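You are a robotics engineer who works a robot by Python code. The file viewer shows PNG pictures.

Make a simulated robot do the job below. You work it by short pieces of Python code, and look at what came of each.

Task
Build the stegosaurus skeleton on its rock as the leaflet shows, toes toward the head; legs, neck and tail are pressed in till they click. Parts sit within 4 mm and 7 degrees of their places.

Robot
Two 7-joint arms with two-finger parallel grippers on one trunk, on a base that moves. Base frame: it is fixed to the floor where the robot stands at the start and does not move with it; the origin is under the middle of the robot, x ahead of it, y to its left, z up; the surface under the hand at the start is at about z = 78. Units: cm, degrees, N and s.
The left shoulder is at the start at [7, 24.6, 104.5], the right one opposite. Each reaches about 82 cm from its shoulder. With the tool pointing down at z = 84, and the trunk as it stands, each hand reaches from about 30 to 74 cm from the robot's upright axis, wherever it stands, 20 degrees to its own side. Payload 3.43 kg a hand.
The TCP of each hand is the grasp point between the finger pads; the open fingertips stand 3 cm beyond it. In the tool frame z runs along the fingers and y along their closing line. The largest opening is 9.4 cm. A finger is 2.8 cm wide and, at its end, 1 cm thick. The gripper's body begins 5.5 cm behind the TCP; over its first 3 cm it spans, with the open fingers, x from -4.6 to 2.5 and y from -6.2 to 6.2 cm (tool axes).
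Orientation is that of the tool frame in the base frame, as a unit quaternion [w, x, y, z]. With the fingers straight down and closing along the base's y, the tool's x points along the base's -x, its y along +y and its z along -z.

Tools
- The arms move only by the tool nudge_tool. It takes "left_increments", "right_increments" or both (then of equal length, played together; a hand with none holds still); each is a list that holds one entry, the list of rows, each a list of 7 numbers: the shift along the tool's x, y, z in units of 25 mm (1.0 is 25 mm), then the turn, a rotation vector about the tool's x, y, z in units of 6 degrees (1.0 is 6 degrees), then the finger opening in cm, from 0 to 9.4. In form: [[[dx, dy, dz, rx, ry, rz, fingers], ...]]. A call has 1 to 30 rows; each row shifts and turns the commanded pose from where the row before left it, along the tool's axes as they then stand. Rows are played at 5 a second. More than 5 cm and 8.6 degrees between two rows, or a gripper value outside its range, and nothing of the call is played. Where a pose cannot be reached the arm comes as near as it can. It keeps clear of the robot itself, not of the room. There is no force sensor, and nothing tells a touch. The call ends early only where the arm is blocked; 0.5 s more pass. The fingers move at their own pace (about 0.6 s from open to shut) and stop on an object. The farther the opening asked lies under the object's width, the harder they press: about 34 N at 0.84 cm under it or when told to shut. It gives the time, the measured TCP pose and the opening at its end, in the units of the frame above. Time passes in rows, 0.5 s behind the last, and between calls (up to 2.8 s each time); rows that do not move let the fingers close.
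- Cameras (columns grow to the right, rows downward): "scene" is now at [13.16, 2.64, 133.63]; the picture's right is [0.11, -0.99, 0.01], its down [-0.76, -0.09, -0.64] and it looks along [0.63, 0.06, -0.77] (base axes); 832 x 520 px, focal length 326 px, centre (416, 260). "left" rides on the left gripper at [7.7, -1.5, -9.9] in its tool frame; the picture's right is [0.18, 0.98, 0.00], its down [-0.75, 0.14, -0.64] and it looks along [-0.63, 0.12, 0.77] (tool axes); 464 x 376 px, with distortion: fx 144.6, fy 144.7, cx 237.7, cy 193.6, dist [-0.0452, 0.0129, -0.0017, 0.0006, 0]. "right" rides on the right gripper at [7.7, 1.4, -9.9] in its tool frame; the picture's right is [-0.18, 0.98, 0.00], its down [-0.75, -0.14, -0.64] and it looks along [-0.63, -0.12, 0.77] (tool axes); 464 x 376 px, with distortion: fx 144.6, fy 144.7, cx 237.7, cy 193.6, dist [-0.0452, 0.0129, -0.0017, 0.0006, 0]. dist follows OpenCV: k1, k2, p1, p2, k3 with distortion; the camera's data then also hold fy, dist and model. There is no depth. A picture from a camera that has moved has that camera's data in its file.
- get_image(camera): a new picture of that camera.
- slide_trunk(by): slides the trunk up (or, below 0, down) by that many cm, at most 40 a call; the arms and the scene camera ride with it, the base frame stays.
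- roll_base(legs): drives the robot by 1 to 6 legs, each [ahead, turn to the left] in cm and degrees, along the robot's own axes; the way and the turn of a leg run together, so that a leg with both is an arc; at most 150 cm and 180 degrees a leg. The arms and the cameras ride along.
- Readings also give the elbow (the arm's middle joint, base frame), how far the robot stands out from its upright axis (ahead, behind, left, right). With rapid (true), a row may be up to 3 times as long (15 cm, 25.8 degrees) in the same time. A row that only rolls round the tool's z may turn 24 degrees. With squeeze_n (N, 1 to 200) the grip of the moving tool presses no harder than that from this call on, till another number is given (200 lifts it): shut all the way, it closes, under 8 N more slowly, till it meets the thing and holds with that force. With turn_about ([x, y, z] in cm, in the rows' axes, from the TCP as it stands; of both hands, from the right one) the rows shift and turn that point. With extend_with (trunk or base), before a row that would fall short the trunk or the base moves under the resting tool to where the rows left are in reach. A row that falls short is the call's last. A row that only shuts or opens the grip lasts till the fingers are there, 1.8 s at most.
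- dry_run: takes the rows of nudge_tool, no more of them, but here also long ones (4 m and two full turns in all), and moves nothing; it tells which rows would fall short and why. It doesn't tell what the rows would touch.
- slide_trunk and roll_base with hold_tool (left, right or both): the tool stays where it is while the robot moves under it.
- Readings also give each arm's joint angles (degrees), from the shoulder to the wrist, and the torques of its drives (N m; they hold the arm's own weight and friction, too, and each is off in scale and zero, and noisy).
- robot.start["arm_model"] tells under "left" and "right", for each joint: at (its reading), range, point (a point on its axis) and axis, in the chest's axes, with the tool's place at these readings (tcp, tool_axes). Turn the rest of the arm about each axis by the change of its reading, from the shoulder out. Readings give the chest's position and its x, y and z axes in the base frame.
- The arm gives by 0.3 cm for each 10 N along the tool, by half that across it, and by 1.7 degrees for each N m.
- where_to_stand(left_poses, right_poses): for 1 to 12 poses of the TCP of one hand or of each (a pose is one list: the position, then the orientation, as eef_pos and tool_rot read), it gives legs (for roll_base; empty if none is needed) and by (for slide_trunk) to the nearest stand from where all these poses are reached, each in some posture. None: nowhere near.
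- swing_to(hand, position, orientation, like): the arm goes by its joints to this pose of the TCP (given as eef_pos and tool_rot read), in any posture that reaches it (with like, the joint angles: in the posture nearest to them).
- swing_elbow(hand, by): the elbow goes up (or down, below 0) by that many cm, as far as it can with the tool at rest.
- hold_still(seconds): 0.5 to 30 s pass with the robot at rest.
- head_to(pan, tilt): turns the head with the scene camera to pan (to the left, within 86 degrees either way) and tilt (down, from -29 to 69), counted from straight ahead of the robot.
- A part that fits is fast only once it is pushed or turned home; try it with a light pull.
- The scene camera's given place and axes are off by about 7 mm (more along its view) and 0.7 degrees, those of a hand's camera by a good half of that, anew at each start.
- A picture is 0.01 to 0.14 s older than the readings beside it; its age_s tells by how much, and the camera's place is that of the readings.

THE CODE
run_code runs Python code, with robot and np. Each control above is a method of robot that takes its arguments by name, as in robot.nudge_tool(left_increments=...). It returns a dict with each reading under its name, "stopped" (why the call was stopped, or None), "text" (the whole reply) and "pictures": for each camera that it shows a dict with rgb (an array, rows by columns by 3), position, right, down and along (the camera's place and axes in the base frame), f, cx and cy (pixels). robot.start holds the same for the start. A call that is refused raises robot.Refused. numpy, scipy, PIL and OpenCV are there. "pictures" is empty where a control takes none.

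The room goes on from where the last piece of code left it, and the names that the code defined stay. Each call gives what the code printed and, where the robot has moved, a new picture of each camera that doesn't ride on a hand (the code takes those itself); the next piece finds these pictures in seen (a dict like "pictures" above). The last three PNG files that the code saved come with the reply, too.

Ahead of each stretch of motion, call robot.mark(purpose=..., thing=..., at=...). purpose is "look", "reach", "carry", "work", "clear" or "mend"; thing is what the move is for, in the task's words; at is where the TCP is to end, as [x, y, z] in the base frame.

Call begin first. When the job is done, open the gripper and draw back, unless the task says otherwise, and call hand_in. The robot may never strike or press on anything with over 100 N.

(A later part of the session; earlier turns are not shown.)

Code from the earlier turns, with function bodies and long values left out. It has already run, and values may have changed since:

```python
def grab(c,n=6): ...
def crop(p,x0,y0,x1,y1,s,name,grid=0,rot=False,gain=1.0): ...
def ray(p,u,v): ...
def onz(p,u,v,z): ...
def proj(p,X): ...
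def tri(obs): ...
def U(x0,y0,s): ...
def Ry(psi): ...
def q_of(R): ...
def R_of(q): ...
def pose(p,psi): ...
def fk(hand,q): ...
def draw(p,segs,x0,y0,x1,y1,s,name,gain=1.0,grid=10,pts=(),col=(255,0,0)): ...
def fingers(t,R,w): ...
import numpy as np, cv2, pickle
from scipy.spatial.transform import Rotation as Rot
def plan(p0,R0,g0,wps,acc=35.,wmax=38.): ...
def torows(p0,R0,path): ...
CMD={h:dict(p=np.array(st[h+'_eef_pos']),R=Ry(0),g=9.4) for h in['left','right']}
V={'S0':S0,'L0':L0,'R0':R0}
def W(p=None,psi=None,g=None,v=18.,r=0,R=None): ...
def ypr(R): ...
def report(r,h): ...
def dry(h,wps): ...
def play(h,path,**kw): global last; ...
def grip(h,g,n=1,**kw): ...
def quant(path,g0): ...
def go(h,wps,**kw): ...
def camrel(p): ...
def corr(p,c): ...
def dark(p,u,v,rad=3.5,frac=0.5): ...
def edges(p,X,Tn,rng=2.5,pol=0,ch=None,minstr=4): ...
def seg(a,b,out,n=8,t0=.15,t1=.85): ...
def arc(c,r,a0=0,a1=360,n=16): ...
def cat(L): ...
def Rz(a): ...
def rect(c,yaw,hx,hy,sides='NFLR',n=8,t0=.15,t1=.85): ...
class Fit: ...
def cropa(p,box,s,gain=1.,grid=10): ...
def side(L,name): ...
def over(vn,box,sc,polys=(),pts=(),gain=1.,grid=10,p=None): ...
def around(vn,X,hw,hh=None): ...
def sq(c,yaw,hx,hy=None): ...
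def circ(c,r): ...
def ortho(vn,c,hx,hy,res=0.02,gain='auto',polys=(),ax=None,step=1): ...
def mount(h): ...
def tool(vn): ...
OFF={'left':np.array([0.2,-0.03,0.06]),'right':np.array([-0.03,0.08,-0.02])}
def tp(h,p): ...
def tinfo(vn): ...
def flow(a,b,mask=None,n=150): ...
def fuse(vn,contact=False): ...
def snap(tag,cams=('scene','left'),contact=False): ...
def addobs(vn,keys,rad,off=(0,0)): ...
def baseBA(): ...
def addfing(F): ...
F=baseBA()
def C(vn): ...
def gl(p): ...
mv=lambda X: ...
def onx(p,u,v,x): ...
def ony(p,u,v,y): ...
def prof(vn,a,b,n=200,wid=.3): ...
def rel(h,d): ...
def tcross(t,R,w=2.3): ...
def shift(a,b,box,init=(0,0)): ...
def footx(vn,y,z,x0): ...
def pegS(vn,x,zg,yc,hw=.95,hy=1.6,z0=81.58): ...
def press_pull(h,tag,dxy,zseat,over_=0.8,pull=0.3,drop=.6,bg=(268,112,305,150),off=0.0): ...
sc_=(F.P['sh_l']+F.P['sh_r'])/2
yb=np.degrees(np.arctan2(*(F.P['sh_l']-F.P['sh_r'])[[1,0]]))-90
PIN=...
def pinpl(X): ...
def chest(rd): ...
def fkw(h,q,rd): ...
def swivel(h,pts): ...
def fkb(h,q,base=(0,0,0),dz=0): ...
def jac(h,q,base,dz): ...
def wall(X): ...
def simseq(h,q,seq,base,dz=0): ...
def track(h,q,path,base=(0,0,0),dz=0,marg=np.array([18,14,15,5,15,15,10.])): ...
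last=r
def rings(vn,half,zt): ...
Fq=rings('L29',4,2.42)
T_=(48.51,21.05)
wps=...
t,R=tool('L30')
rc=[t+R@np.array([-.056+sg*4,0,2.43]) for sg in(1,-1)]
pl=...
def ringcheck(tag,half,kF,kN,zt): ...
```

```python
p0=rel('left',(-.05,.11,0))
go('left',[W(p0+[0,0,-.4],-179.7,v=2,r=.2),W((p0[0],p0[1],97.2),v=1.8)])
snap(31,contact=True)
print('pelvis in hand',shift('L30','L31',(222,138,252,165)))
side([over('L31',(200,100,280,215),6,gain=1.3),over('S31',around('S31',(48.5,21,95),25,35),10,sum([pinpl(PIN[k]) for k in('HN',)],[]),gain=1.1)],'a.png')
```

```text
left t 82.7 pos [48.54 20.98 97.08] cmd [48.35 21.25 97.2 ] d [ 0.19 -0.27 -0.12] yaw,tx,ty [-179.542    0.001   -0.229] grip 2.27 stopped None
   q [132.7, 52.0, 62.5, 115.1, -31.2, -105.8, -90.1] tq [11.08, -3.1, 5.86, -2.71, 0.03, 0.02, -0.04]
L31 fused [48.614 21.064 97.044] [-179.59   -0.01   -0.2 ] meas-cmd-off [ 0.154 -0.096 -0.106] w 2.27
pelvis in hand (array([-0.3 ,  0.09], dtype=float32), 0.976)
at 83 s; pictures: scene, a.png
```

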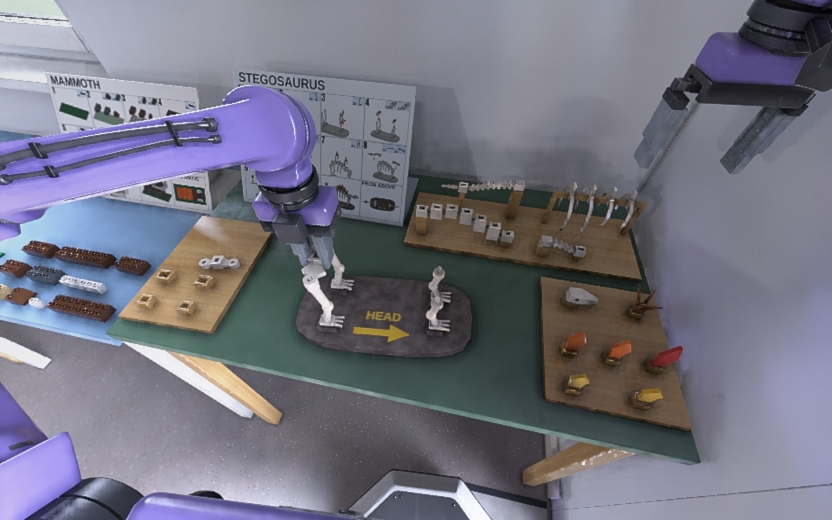

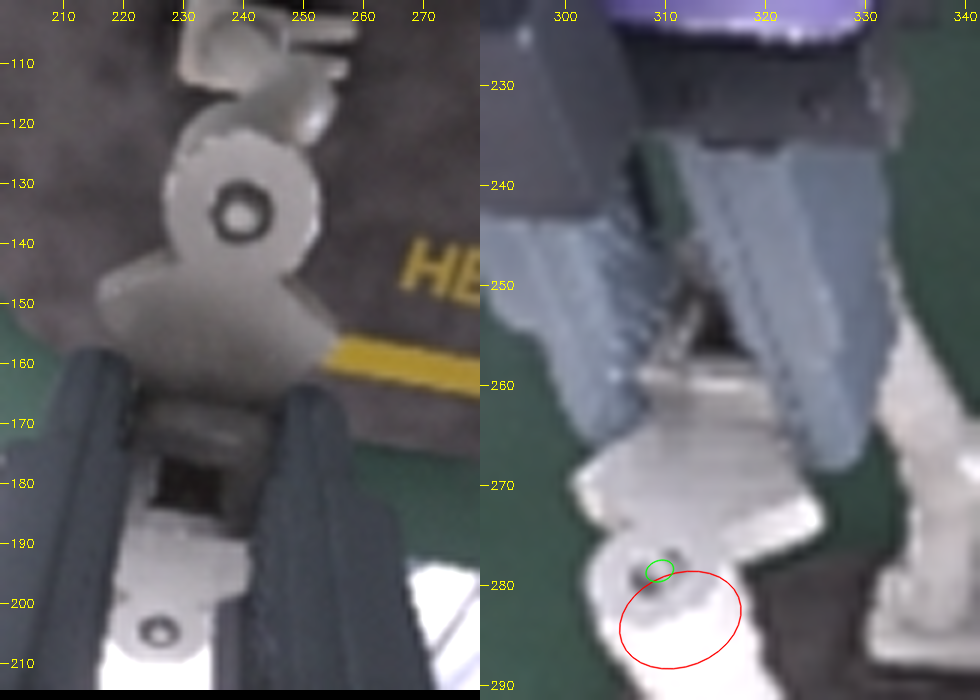

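```python
robot.mark(purpose='clear',thing='pelvis',at=[48.55,21.05,97.1])
grip('left',4.6,2)
robot.mark(purpose='reach',thing='shoulder girdle',at=[56.31,48.39,82.8])
go('left',[W(rel('left',(0,0,5.5)),v=10,r=2.2),W(tp('left',(54,40,101)),-115,v=20,r=7),W(tp('left',(56.31,48.39,92)),-83.6,v=16,r=3),W(tp('left',(56.31,48.39,87.5)),v=8)])
snap(32)
p=C('L32'); g=sc_; ax=Rz(yb)[:,1]
Hs=[onz(p,*dark(V['L32'],*proj(p,g+ax*d)[0],5),80.38) for d in(-3,3)]; print(Hs)
sc2=(Hs[0]+Hs[1])/2; yb2=np.degrees(np.arctan2(*(Hs[1]-Hs[0])[[1,0]]))-90; print(sc2,yb2,np.linalg.norm(Hs[1]-Hs[0]))
side([ortho('L32',sc2,2.5,5,.015,polys=[circ(h,.4) for h in Hs]+[sq(sc2,yb2,1.2,1)]),over('S32',around('S32',(48.5,21,94),30,35),9)],'a.png')
```

```text
left t 83.5 pos [48.62 21.07 96.84] cmd [48.35 21.25 97.2 ] d [ 0.27 -0.18 -0.36] yaw,tx,ty [-179.541   -0.114   -0.23 ] grip 4.56 stopped None
   q [132.5, 52.1, 62.4, 115.1, -31.5, -105.6, -90.2] tq [12.47, -3.03, 7.01, -3.3, -0.04, -0.06, 0.04]
left t 89.1 pos [56.4  48.29 87.52] cmd [56.2  48.48 87.55] d [ 0.2  -0.19 -0.03] yaw,tx,ty [-83.676  -0.085   0.076] grip 4.56 stopped None
   q [132.7, 66.4, 38.6, 86.2, -44.6, -96.6, -43.1] tq [13.21, -8.24, 7.26, -2.07, -0.06, -0.14, 0.04]
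L32 fused [56.385 48.353 87.527] [-83.63  -0.07   0.12] meas-cmd-off [ 0.112 -0.055  0.041] w 4.56
[array([56.647, 45.439, 80.38 ]), array([55.969, 51.378, 80.38 ])]
[56.308 48.408 80.38 ] 6.5133275254792125 5.977824751868699
at 89 s; pictures: scene, a.png
```

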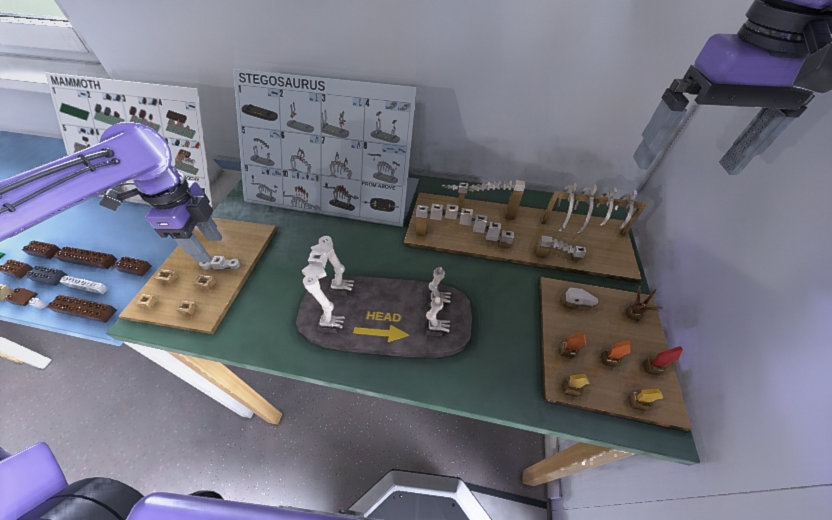

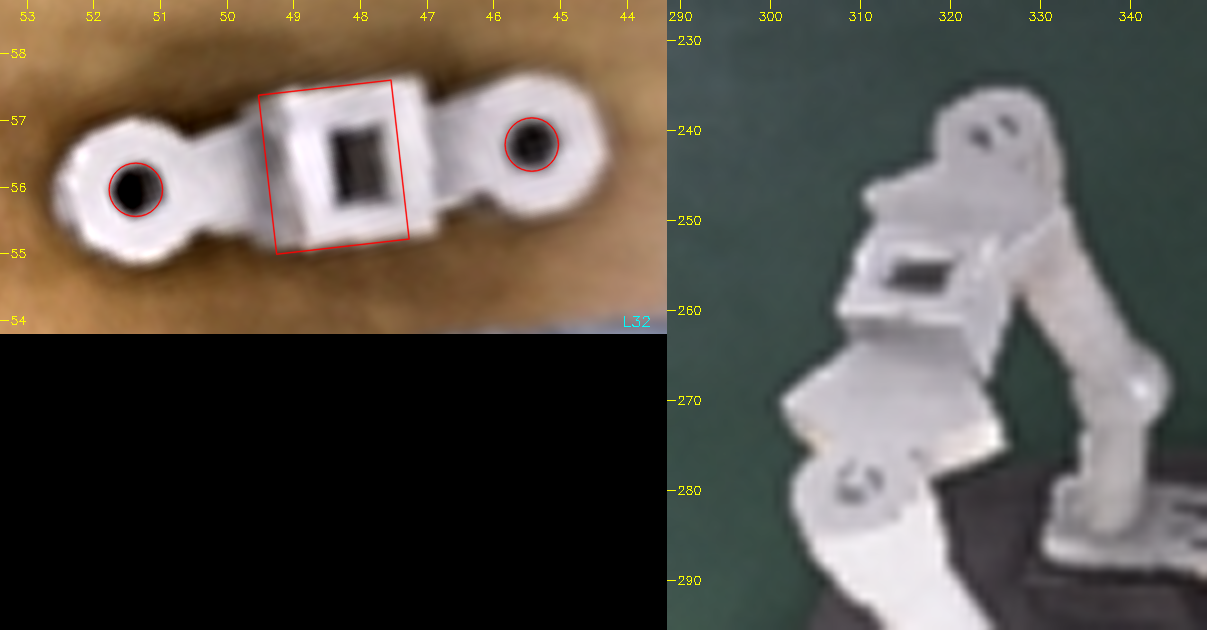

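```python
p0=rel('left',(-.07,.05,0))
go('left',[W(p0+[0,0,-2],-83.5,3.8,v=6,r=1),W((p0[0],p0[1],82.85),v=5)])
snap(33); p=C('L33'); t,R=tool('L33')
h=onz(p,*dark(V['L33'],*proj(p,sc2+Rz(yb2)[:,1]*3)[0],7),80.38); print(R.T@(h-t))
assert np.linalg.norm((R.T@(h-t))[:2]-[3,0])<.4
grip('left',0.0); snap(34)
Fq=rings('L34',3,2.42)
side([Fq.view('L34',(200,110,270,220),6,gain=1.2)],'a.png')
```

```text
left t 90.8 pos [56.15 48.39 82.69] cmd [56.13 48.53 82.85] d [ 0.02 -0.14 -0.16] yaw,tx,ty [-83.677   0.315   0.18 ] grip 3.77 stopped None
   q [127.9, 66.2, 37.1, 86.6, -49.2, -88.5, -45.9] tq [12.58, -8.29, 7.36, -2.29, -0.02, 0.03, -0.02]
L33 fused [56.227 48.39  82.781] [-83.62   0.38   0.22] meas-cmd-off [-0.019 -0.076 -0.029] w 3.77
[2.983 0.1   2.421]
left t 91.4 pos [56.2  48.41 82.68] cmd [56.13 48.53 82.85] d [ 0.07 -0.12 -0.17] yaw,tx,ty [-83.677   0.315   0.18 ] grip 2.13 stopped None
   q [127.7, 66.1, 37.1, 86.4, -49.1, -88.5, -46.1] tq [13.44, -8.2, 7.35, -2.41, 0.01, -0.06, -0.03]
L34 fused [56.293 48.423 82.777] [-83.62   0.39   0.22] meas-cmd-off [ 0.08  -0.025 -0.035] w 2.13
g [-0.041  0.012  2.409  0.032  0.437] +- [0.03 0.01 0.05 0.26 0.52]
r [1.06  0.383] +- [0.02 0.01]
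cost 3.1
  ed L34 o1 5 / 5 mean -0.05 rms 0.46
at 91 s; pictures: scene, a.png
```

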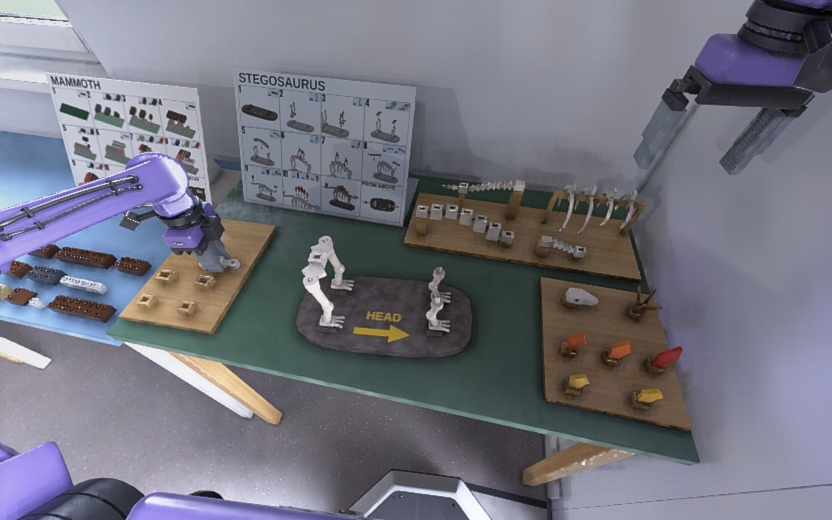

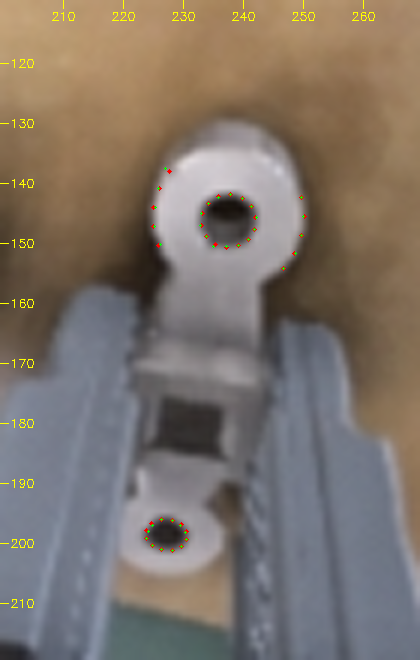

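```python
robot.mark(purpose='carry',thing='shoulder girdle onto the front legs',at=[48.83,1.97,93.3])
T_=(48.79,2.02)
wps=[W(rel('left',(0,0,2)),v=8),W(tp('left',(55,43,102)),-95,v=18,r=9),W(tp('left',(*T_,102)),-179.3,v=20,r=5),W(tp('left',(*T_,95.6)),v=7)]
go('left',wps); snap(35)
o=ringcheck('35',3,'FF','FN',2.42)
```

```text
left t 96.8 pos [48.87  1.92 95.46] cmd [48.68  2.11 95.65] d [ 0.19 -0.19 -0.19] yaw,tx,ty [-179.198    0.228    0.116] grip 2.13 stopped None
   q [123.2, 18.3, 71.0, 98.6, -30.6, -96.2, -78.0] tq [15.02, 2.31, 7.04, -3.69, -0.11, -0.11, -0.01]
L35 fused [48.86   1.964 95.508] [-179.19    0.26    0.07] meas-cmd-off [ 0.104 -0.084 -0.138] w 2.13
g [-0.063  0.016  2.42   0.004 -0.049] +- [0.03 0.01 0.05 0.26 0.52]
r [1.074 0.38 ] +- [0.02 0.01]
cost 6.7
  ed L35 o1 5 / 5 mean -0.09 rms 0.51
  ed L35 h1 14 / 14 mean 0.05 rms 0.42
rings (hand cam) [51.794  2.001 93.085] [45.795  1.916 93.092]
dF [51.816  1.947 89.65 ] +- [0.05 0.04 0.01]
dN [45.792  1.861 89.65 ] +- [0.05 0.05 0.01]
rN [45.853  1.819 93.092] +- [0.04 0.03 0.01]
r [0.902 1.05  0.379] +- [0.03 0.03 0.02]
cost 2.3
at 97 s; pictures: scene, a.png
```

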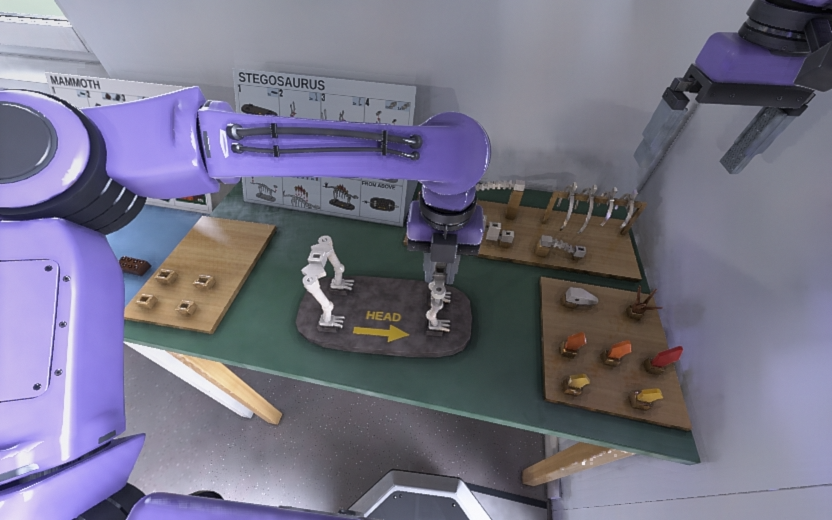

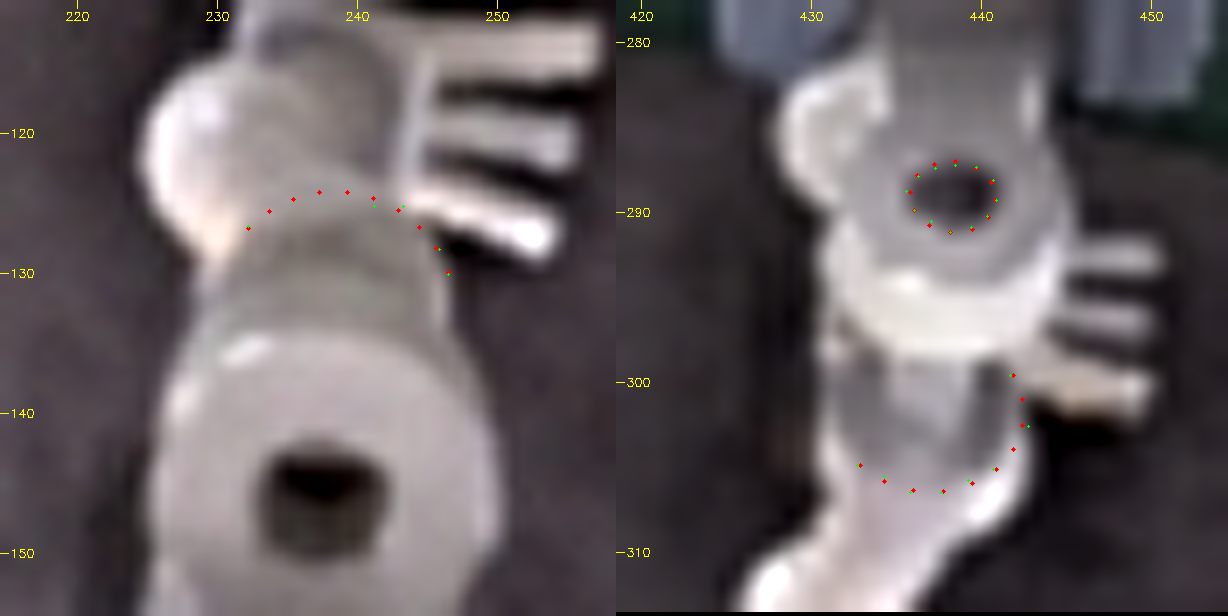

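```python
p0=rel('left',(0,-.03,0))
go('left',[W((p0[0],p0[1],93.3),v=1.8)])
snap(36,contact=True)
print('girdle in hand',shift('L35','L36',(222,130,252,160)))
side([over('L36',(200,100,280,215),6,gain=1.3),over('S36',around('S36',(48.8,2,91),25,35),10,sum([pinpl(PIN[k]) for k in('FN',)],[]),gain=1.1)],'a.png')
```

```text
left t 98.5 pos [48.74  1.81 93.09] cmd [48.68  2.08 93.3 ] d [ 0.06 -0.27 -0.21] yaw,tx,ty [-179.313    0.231   -0.228] grip 2.13 stopped None
   q [120.6, 18.7, 70.8, 100.1, -34.5, -94.1, -77.6] tq [13.49, 1.49, 5.84, -2.72, 0.34, 0.03, -0.05]
L36 fused [48.828  1.878 93.208] [-179.35    0.17   -0.23] meas-cmd-off [ 0.038 -0.112 -0.042] w 2.13
girdle in hand (array([-0.12,  0.54], dtype=float32), 0.805)
at 99 s; pictures: scene, a.png
```

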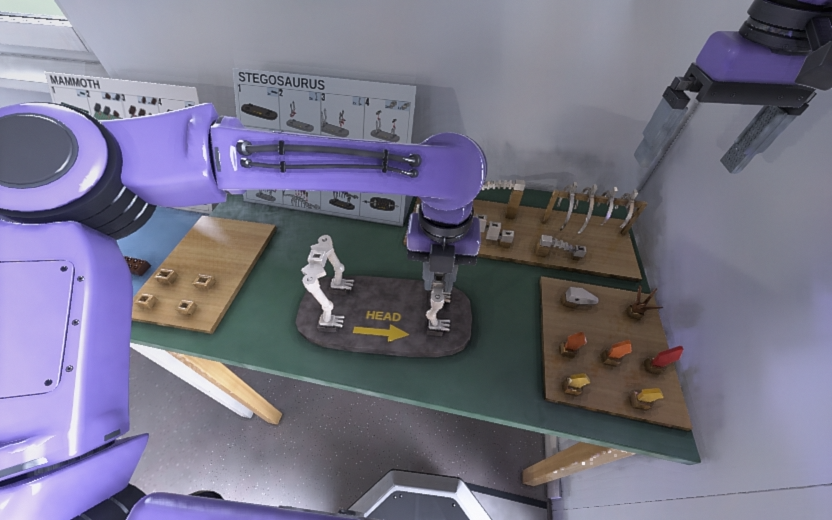

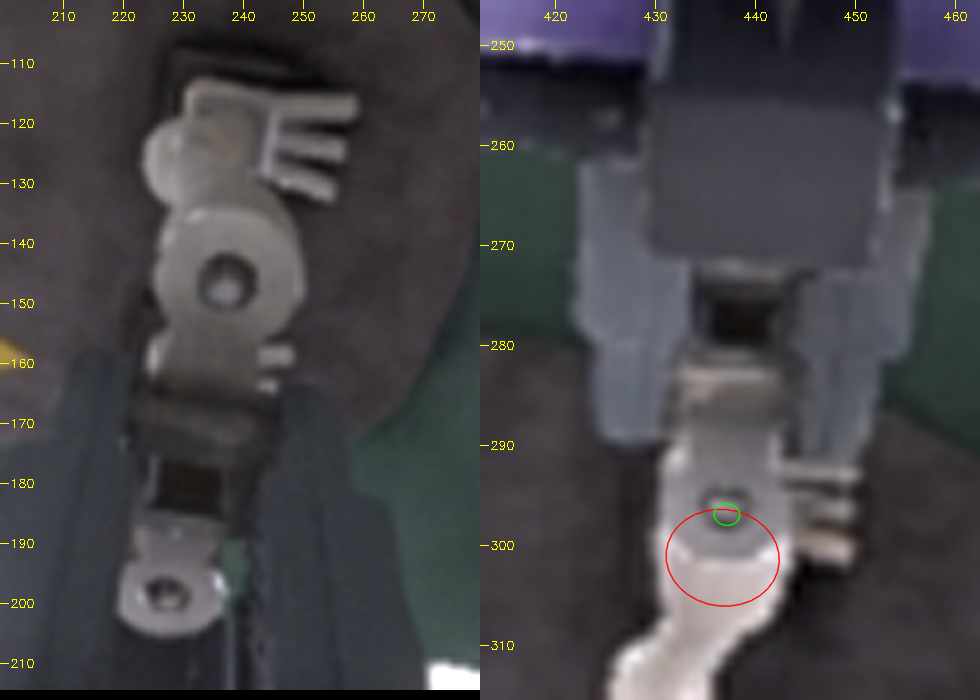

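```python
robot.mark(purpose='clear',thing='shoulder girdle',at=[47,32,106])
grip('left',4.6,2)
go('left',[W(rel('left',(0,0,10)),v=14,r=5),W(tp('left',(47,32,106)),v=20)])
snap(37,('scene','left'))
print(last['left_elbow'])
GS={'H':np.array([48.45,21.05,95.4]),'F':np.array([48.8,1.93,91.55])}
side([ortho(vn,GS[k],2,2,.0125,polys=[gl(sq(GS[k],1,.45,.65)),sq(GS[k],1,1.,1.2)]) for k in 'HF' for vn in('S37','L37')],'a.png')
```

```text
left t 99.8 pos [48.82  1.96 93.09] cmd [48.68  2.08 93.3 ] d [ 0.14 -0.12 -0.21] yaw,tx,ty [-179.313    0.116   -0.228] grip 4.63 stopped None
   q [120.6, 18.8, 70.8, 100.4, -34.8, -93.8, -77.6] tq [14.43, 1.68, 6.87, -3.75, -0.08, -0.02, -0.06]
left t 103.0 pos [ 47.02  31.82 105.75] cmd [ 46.89  32.09 106.05] d [ 0.13 -0.27 -0.3 ] yaw,tx,ty [-179.427    0.001   -0.229] grip 4.63 stopped None
   q [143.5, 65.6, 63.6, 109.6, -14.1, -133.3, -87.8] tq [9.9, -7.38, 6.66, -3.01, -0.06, -0.15, 0.0]
L37 fused [ 47.056  31.93  105.894] [-179.44    0.01   -0.3 ] meas-cmd-off [ 0.084 -0.105 -0.16 ] w 4.63
[21.64, 50.02, 115.15]
at 103 s; pictures: scene, a.png
```

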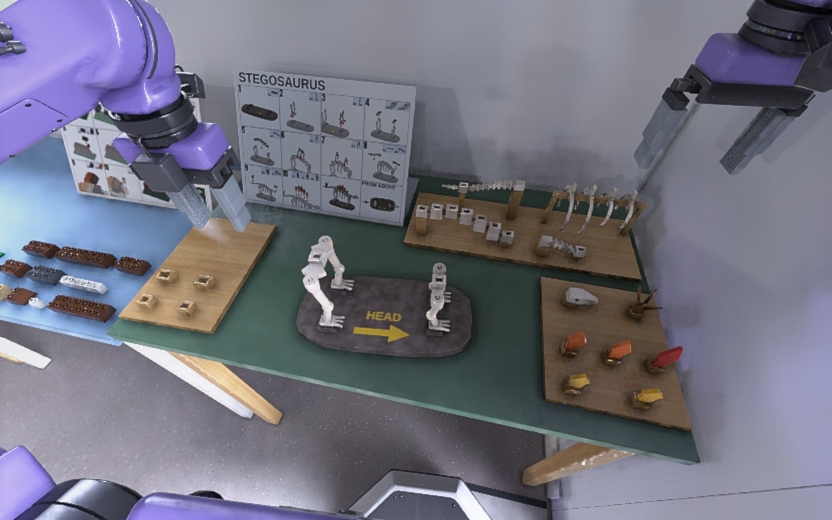

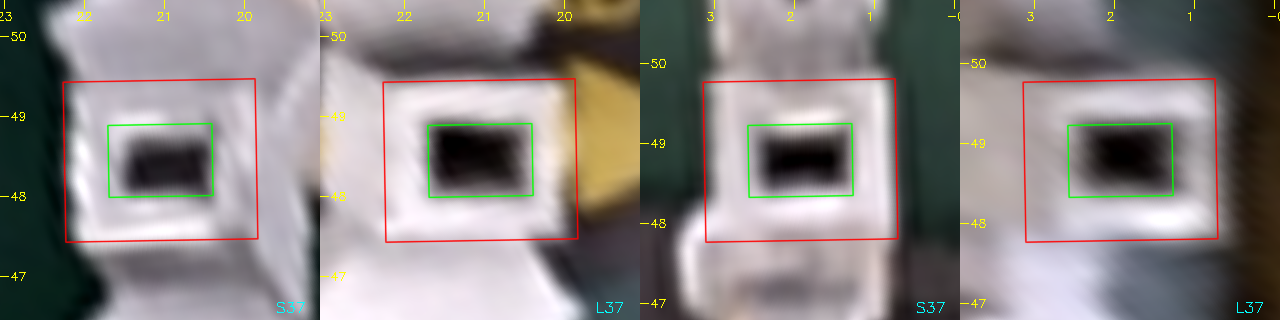

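```python
a_=U(240,55,7)
bl=onz(C('S1'),*a_(88,945),78.0); br=onz(C('S1'),*a_(1165,1103),78.0); print(bl,br,np.linalg.norm(bl-br))
eu=(br-bl)/np.linalg.norm(br-bl); nh=np.cross([0,0,1],eu)
# lean from the top corners lying straight 'above' the bottom ones
def top(uv,b):
    o,d=ray(C('S1'),*uv); return o+d*((b-o)@eu)/(d@eu)
tl=top(a_(22,38),bl); print(tl,(tl-bl)@nh,tl[2]-78)
ev=-(tl-bl)/np.linalg.norm(tl-bl); Hh=np.linalg.norm(tl-bl); Wd=np.linalg.norm(br-bl); print(Hh,np.degrees(np.arccos(-ev[2])))
def leaf(vn,u0,v0,u1,v1,res=.03):
    c=tl+eu*(u0+u1)/2+ev*(v0+v1)/2; return ortho(vn,c,(v1-v0)/2,(u1-u0)/2,res,ax=(eu,ev),step=0)
side([leaf('L25',0,11,22,32,.025),leaf('L28',0,11,22,32,.025)],'a.png')
side([leaf('S37',0,11,43,32,.025)],'b.png')
```

```text
[77.875 53.655 78.   ] [73.718 11.353 78.   ] 42.50651371121078
[ 93.169  52.152 104.237] 15.368223779962387 26.237170340251936
30.4067658525927 30.35931588202004
at 103 s; pictures: a.png, b.png
```

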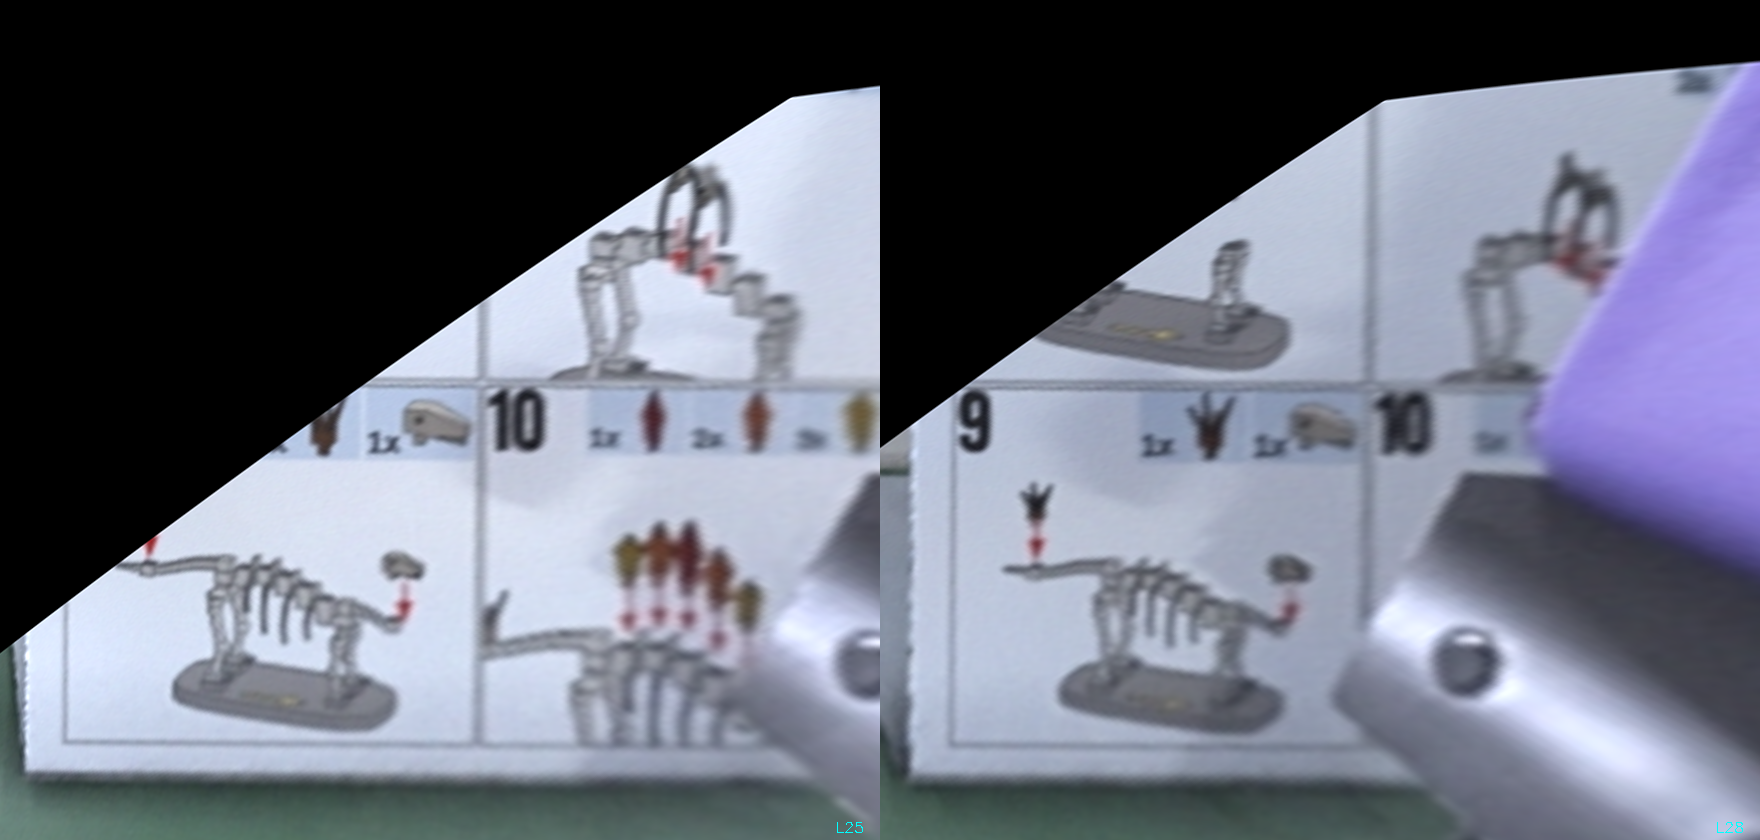

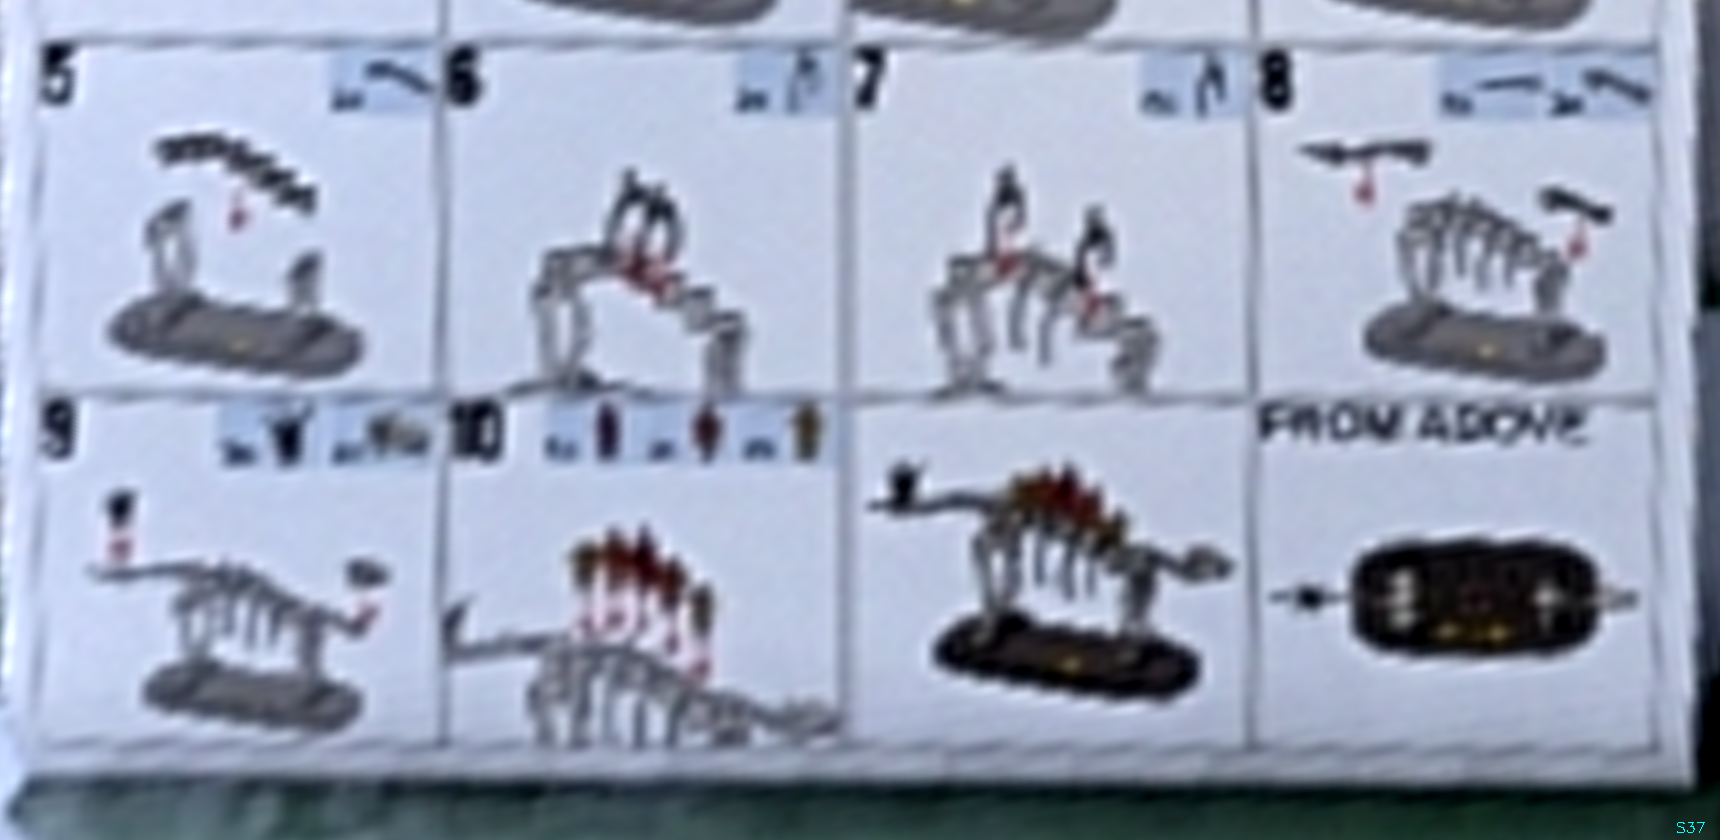

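```python
snap(37,('right',))
rd0=last
robot.mark(purpose='reach',thing='spine: a stand from which the right arm reaches the back tray and the skeleton',at=[62,12,125])
r=robot.slide_trunk(by=12); print({k:r[k] for k in('stopped','right_eef_pos','left_eef_pos','chest position')})
r=robot.roll_base(legs=[[0,40]]); print(r['stopped'])
r=robot.head_to(pan=-50,tilt=55); last=r; print(r['text'])
```

```text
R37 fused [ 56.255 -27.125 113.245] [ 0.01 -0.02  0.08] meas-cmd-off [-0.068  0.083 -0.067] w 9.41
{'stopped': None, 'right_eef_pos': [56.41, -27.14, 125.11], 'left_eef_pos': [47.01, 31.82, 117.73], 'chest position': [4.94, 1.54, 116.34]}
None
time_s: 109.8
left_eef_pos: [16.73, 51.53, 117.8]
left_tool_rot: [-0.002, 0.936, 0.351, 0.001]
left_grip_width: 4.63
left_joint angles: [144.8, 68.7, 63.4, 110.7, -13.3, -135.5, -86.9]
left_joint torques: [9.32, -7.95, 6.83, -3.45, -0.09, 0.08, -0.08]
left_elbow: [-15.65, 48.71, 126.04]
right_eef_pos: [61.65, 12.33, 125.28]
right_tool_rot: [0.0, -0.342, 0.94, -0.002]
right_grip_width: 9.41
right_joint angles: [166.3, 3.6, -0.2, 79.8, 29.1, -104.1, 31.8]
right_joint torques: [14.37, -0.34, -0.32, -6.56, 0.02, 0.04, -0.1]
right_elbow: [34.87, -9.58, 143.66]
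trunk travel left (down, up): [-74.2, 9.8]
robot x, y, heading: [4.98, 0.1, 40.0]
stands out: [57.1, 27.2, 58.2, 33.2]
chest position: [5.57, 0.72, 116.31]
chest axes: [[0.766, 0.6428, -0.0075], [-0.6428, 0.766, -0.0017], [0.0047, 0.0061, 1.0]]
head pan, tilt: [-49.9, 55.0]
at 110 s; pictures: scene
```

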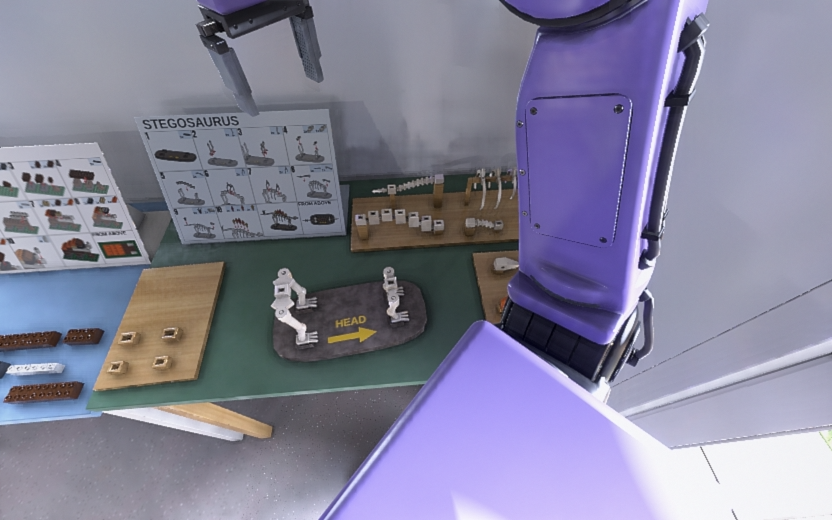

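```python
BASE=(4.98,0.05,40.0); DZ=11.8
for h in CMD:
    p=robot.get_image(camera=h)['pictures'][h]; p=dict(p); p['cam']=h; t,R=tool(p); tm=(t+np.array(last[h+'_eef_pos']))/2; print(h,t,last[h+'_eef_pos'],ypr(R))
    OFF[h]=np.zeros(3); CMD[h]['p']=tm; CMD[h]['R']=Rz(40)@CMD[h]['R']; print(ypr(CMD[h]['R']))
snap(38,('scene','right'))
print(V['S38']['position'],V['S38']['along'])
def fkb(h,q,base=None,dz=None):
    p,R,pts=fk(h,q); cp,cR=chest(last); d=np.array([0,1.36,0]); X=Rot.from_rotvec([-0.0122,0,0]).as_matrix()
    return cp+cR@(X@p+d*.95),cR@X@R,(pts@X.T+d*.95)@cR.T+cp
p,R,pts=fkb('right',last['right_joint angles']); print(p,last['right_eef_pos'],ypr(R),pts[1],pts[3])
pts_=[F.P['sp%d'%i] for i in range(1,8)]+[F.P['neck_sock'],GS['H'],GS['F']]
side([over('R38',(100,0,464,240),4,pts=pts_,grid=20)],'a.png')
side([over('S38',(260,160,530,370),5,pts=pts_,grid=20)],'b.png')
```

```text
left [ 16.886  51.443 117.823] [16.73, 51.53, 117.8] [-138.844    0.225   -0.04 ]
[-139.3    0.     0. ]
right [ 61.513  12.313 125.246] [61.65, 12.33, 125.28] [39.941 -0.32  -0.064]
[40.  0.  0.]
R38 fused [ 61.582  12.321 125.263] [39.96 -0.27 -0.07] meas-cmd-off [0. 0. 0.] w 9.41
[ 17.09   2.74 144.61] [ 0.562 -0.104 -0.821]
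[ 61.713  12.301 125.094] [61.65, 12.33, 125.28] [40.051 -0.184 -0.042] [ 26.796 -13.702 116.147] [ 35.556  -8.704 143.442]
at 110 s; pictures: a.png, b.png
```

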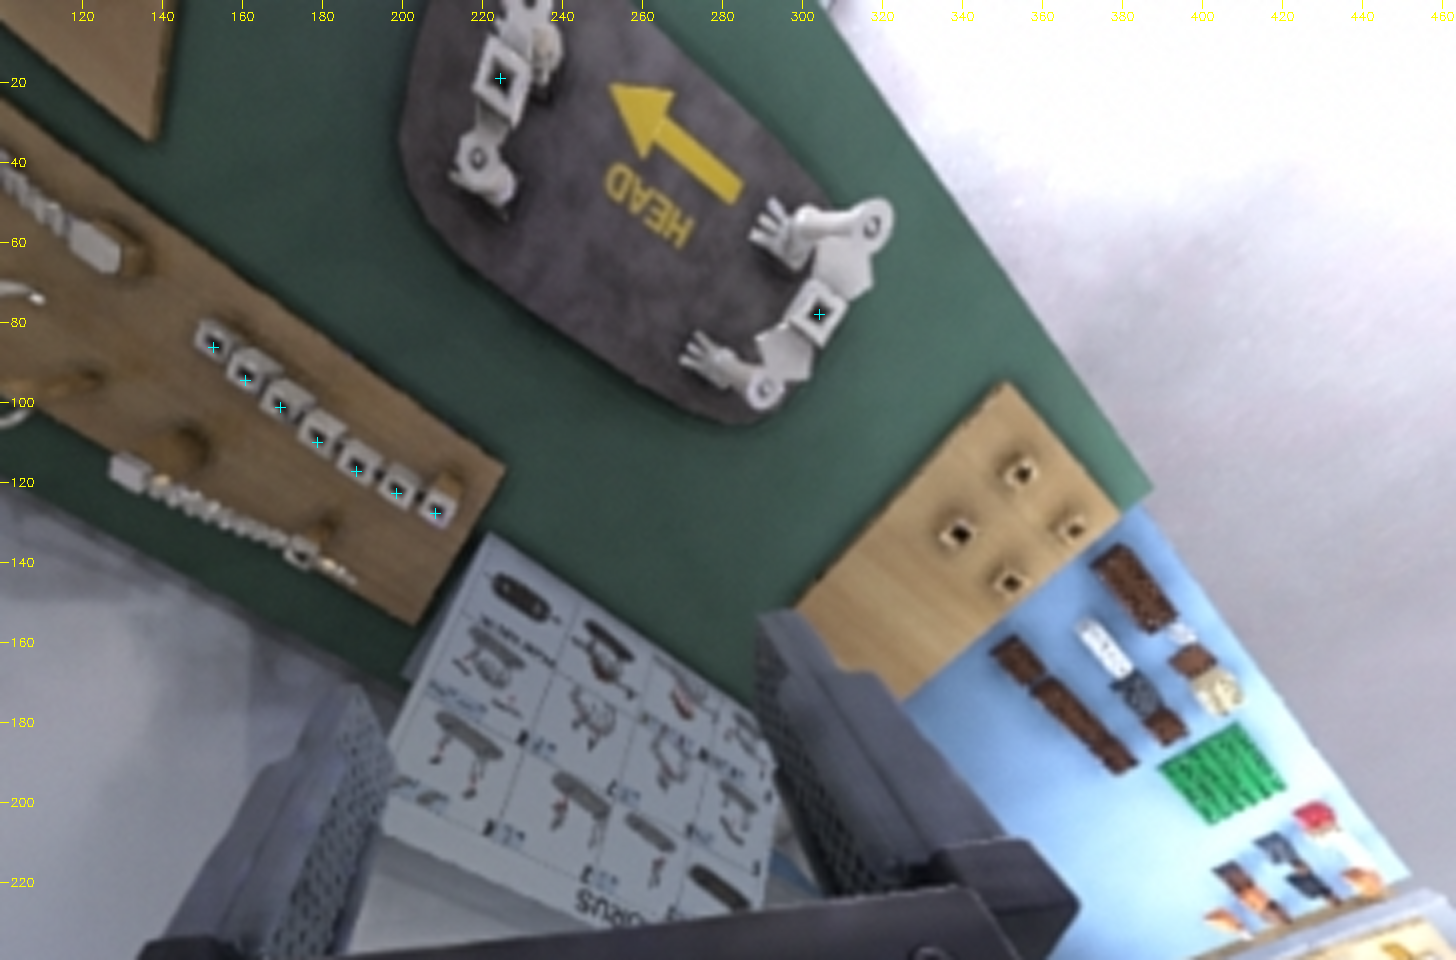

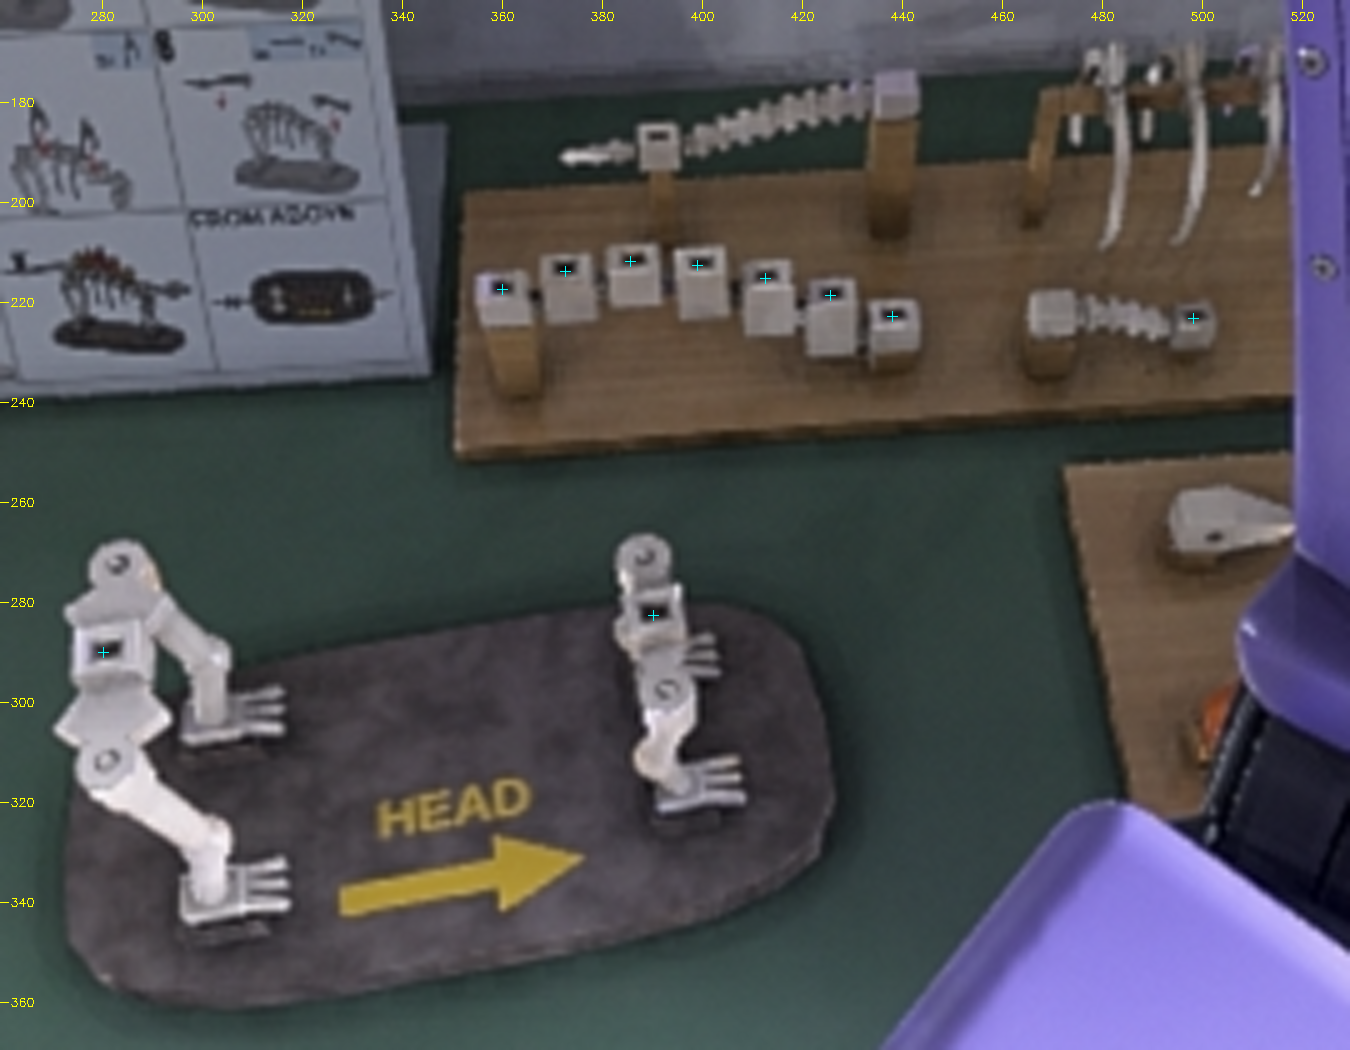

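```python
def simgo(h,wps,marg=np.array([8,8,10,3,10,10,5.])):
    c=CMD[h]; path=plan(c['p'],c['R'],c['g'],wps); qs=track(h,last[h+'_joint angles'],path,marg=marg); P_=[fkb(h,q)[2] for q in qs]
    Q=np.array(qs); print('rows',len(path),'end q',Q[-1].round(0),'min',Q.min(0).round(0),'max',Q.max(0).round(0),'elbow',P_[-1][3].round(0),'sw %.0f'%swivel(h,P_[-1]),'d %.1f'%np.linalg.norm(P_[-1][5]-P_[-1][1]),'wall %.1f'%min(wall(p[3:5]).min() for p in P_))
wps=[W((70.25,-2.75,101),84.6,4.6,v=20,r=4),W((70.25,-2.75,94),v=10)]
simgo('right',wps)
robot.mark(purpose='reach',thing='spine',at=[70.25,-2.75,88.2])
go('right',wps); snap(39,('scene','right')); print(last['right_elbow'])
side([over('R39',(60,0,400,240),4,pts=pts_,grid=20,gain=1.2)],'a.png')
```

```text
rows 15 end q [143.  15. -21. 100.  15. -47. -60.] min [ 143.   -5.  -23.   81.   15. -103.  -60.] max [167.  15.  -1. 100.  35. -47.  30.] elbow [ 47.  -8. 136.] sw -1 d 44.9 wall 33.9
right t 114.0 pos [70.55 -3.05 93.97] cmd [70.25 -2.75 94.  ] d [ 0.3  -0.3  -0.03] yaw,tx,ty [84.247 -0.239  0.093] grip 4.57 stopped None
   q [148.5, 35.0, -8.7, 99.2, -20.4, -53.4, -32.5] tq [16.1, -6.22, 2.6, -3.44, -0.05, 0.15, -0.12]
R39 fused [70.454 -2.954 93.943] [84.31 -0.3   0.07] meas-cmd-off [ 0.306 -0.306 -0.085] w 4.57
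[48.38, -17.86, 134.52]
at 114 s; pictures: scene, a.png
```

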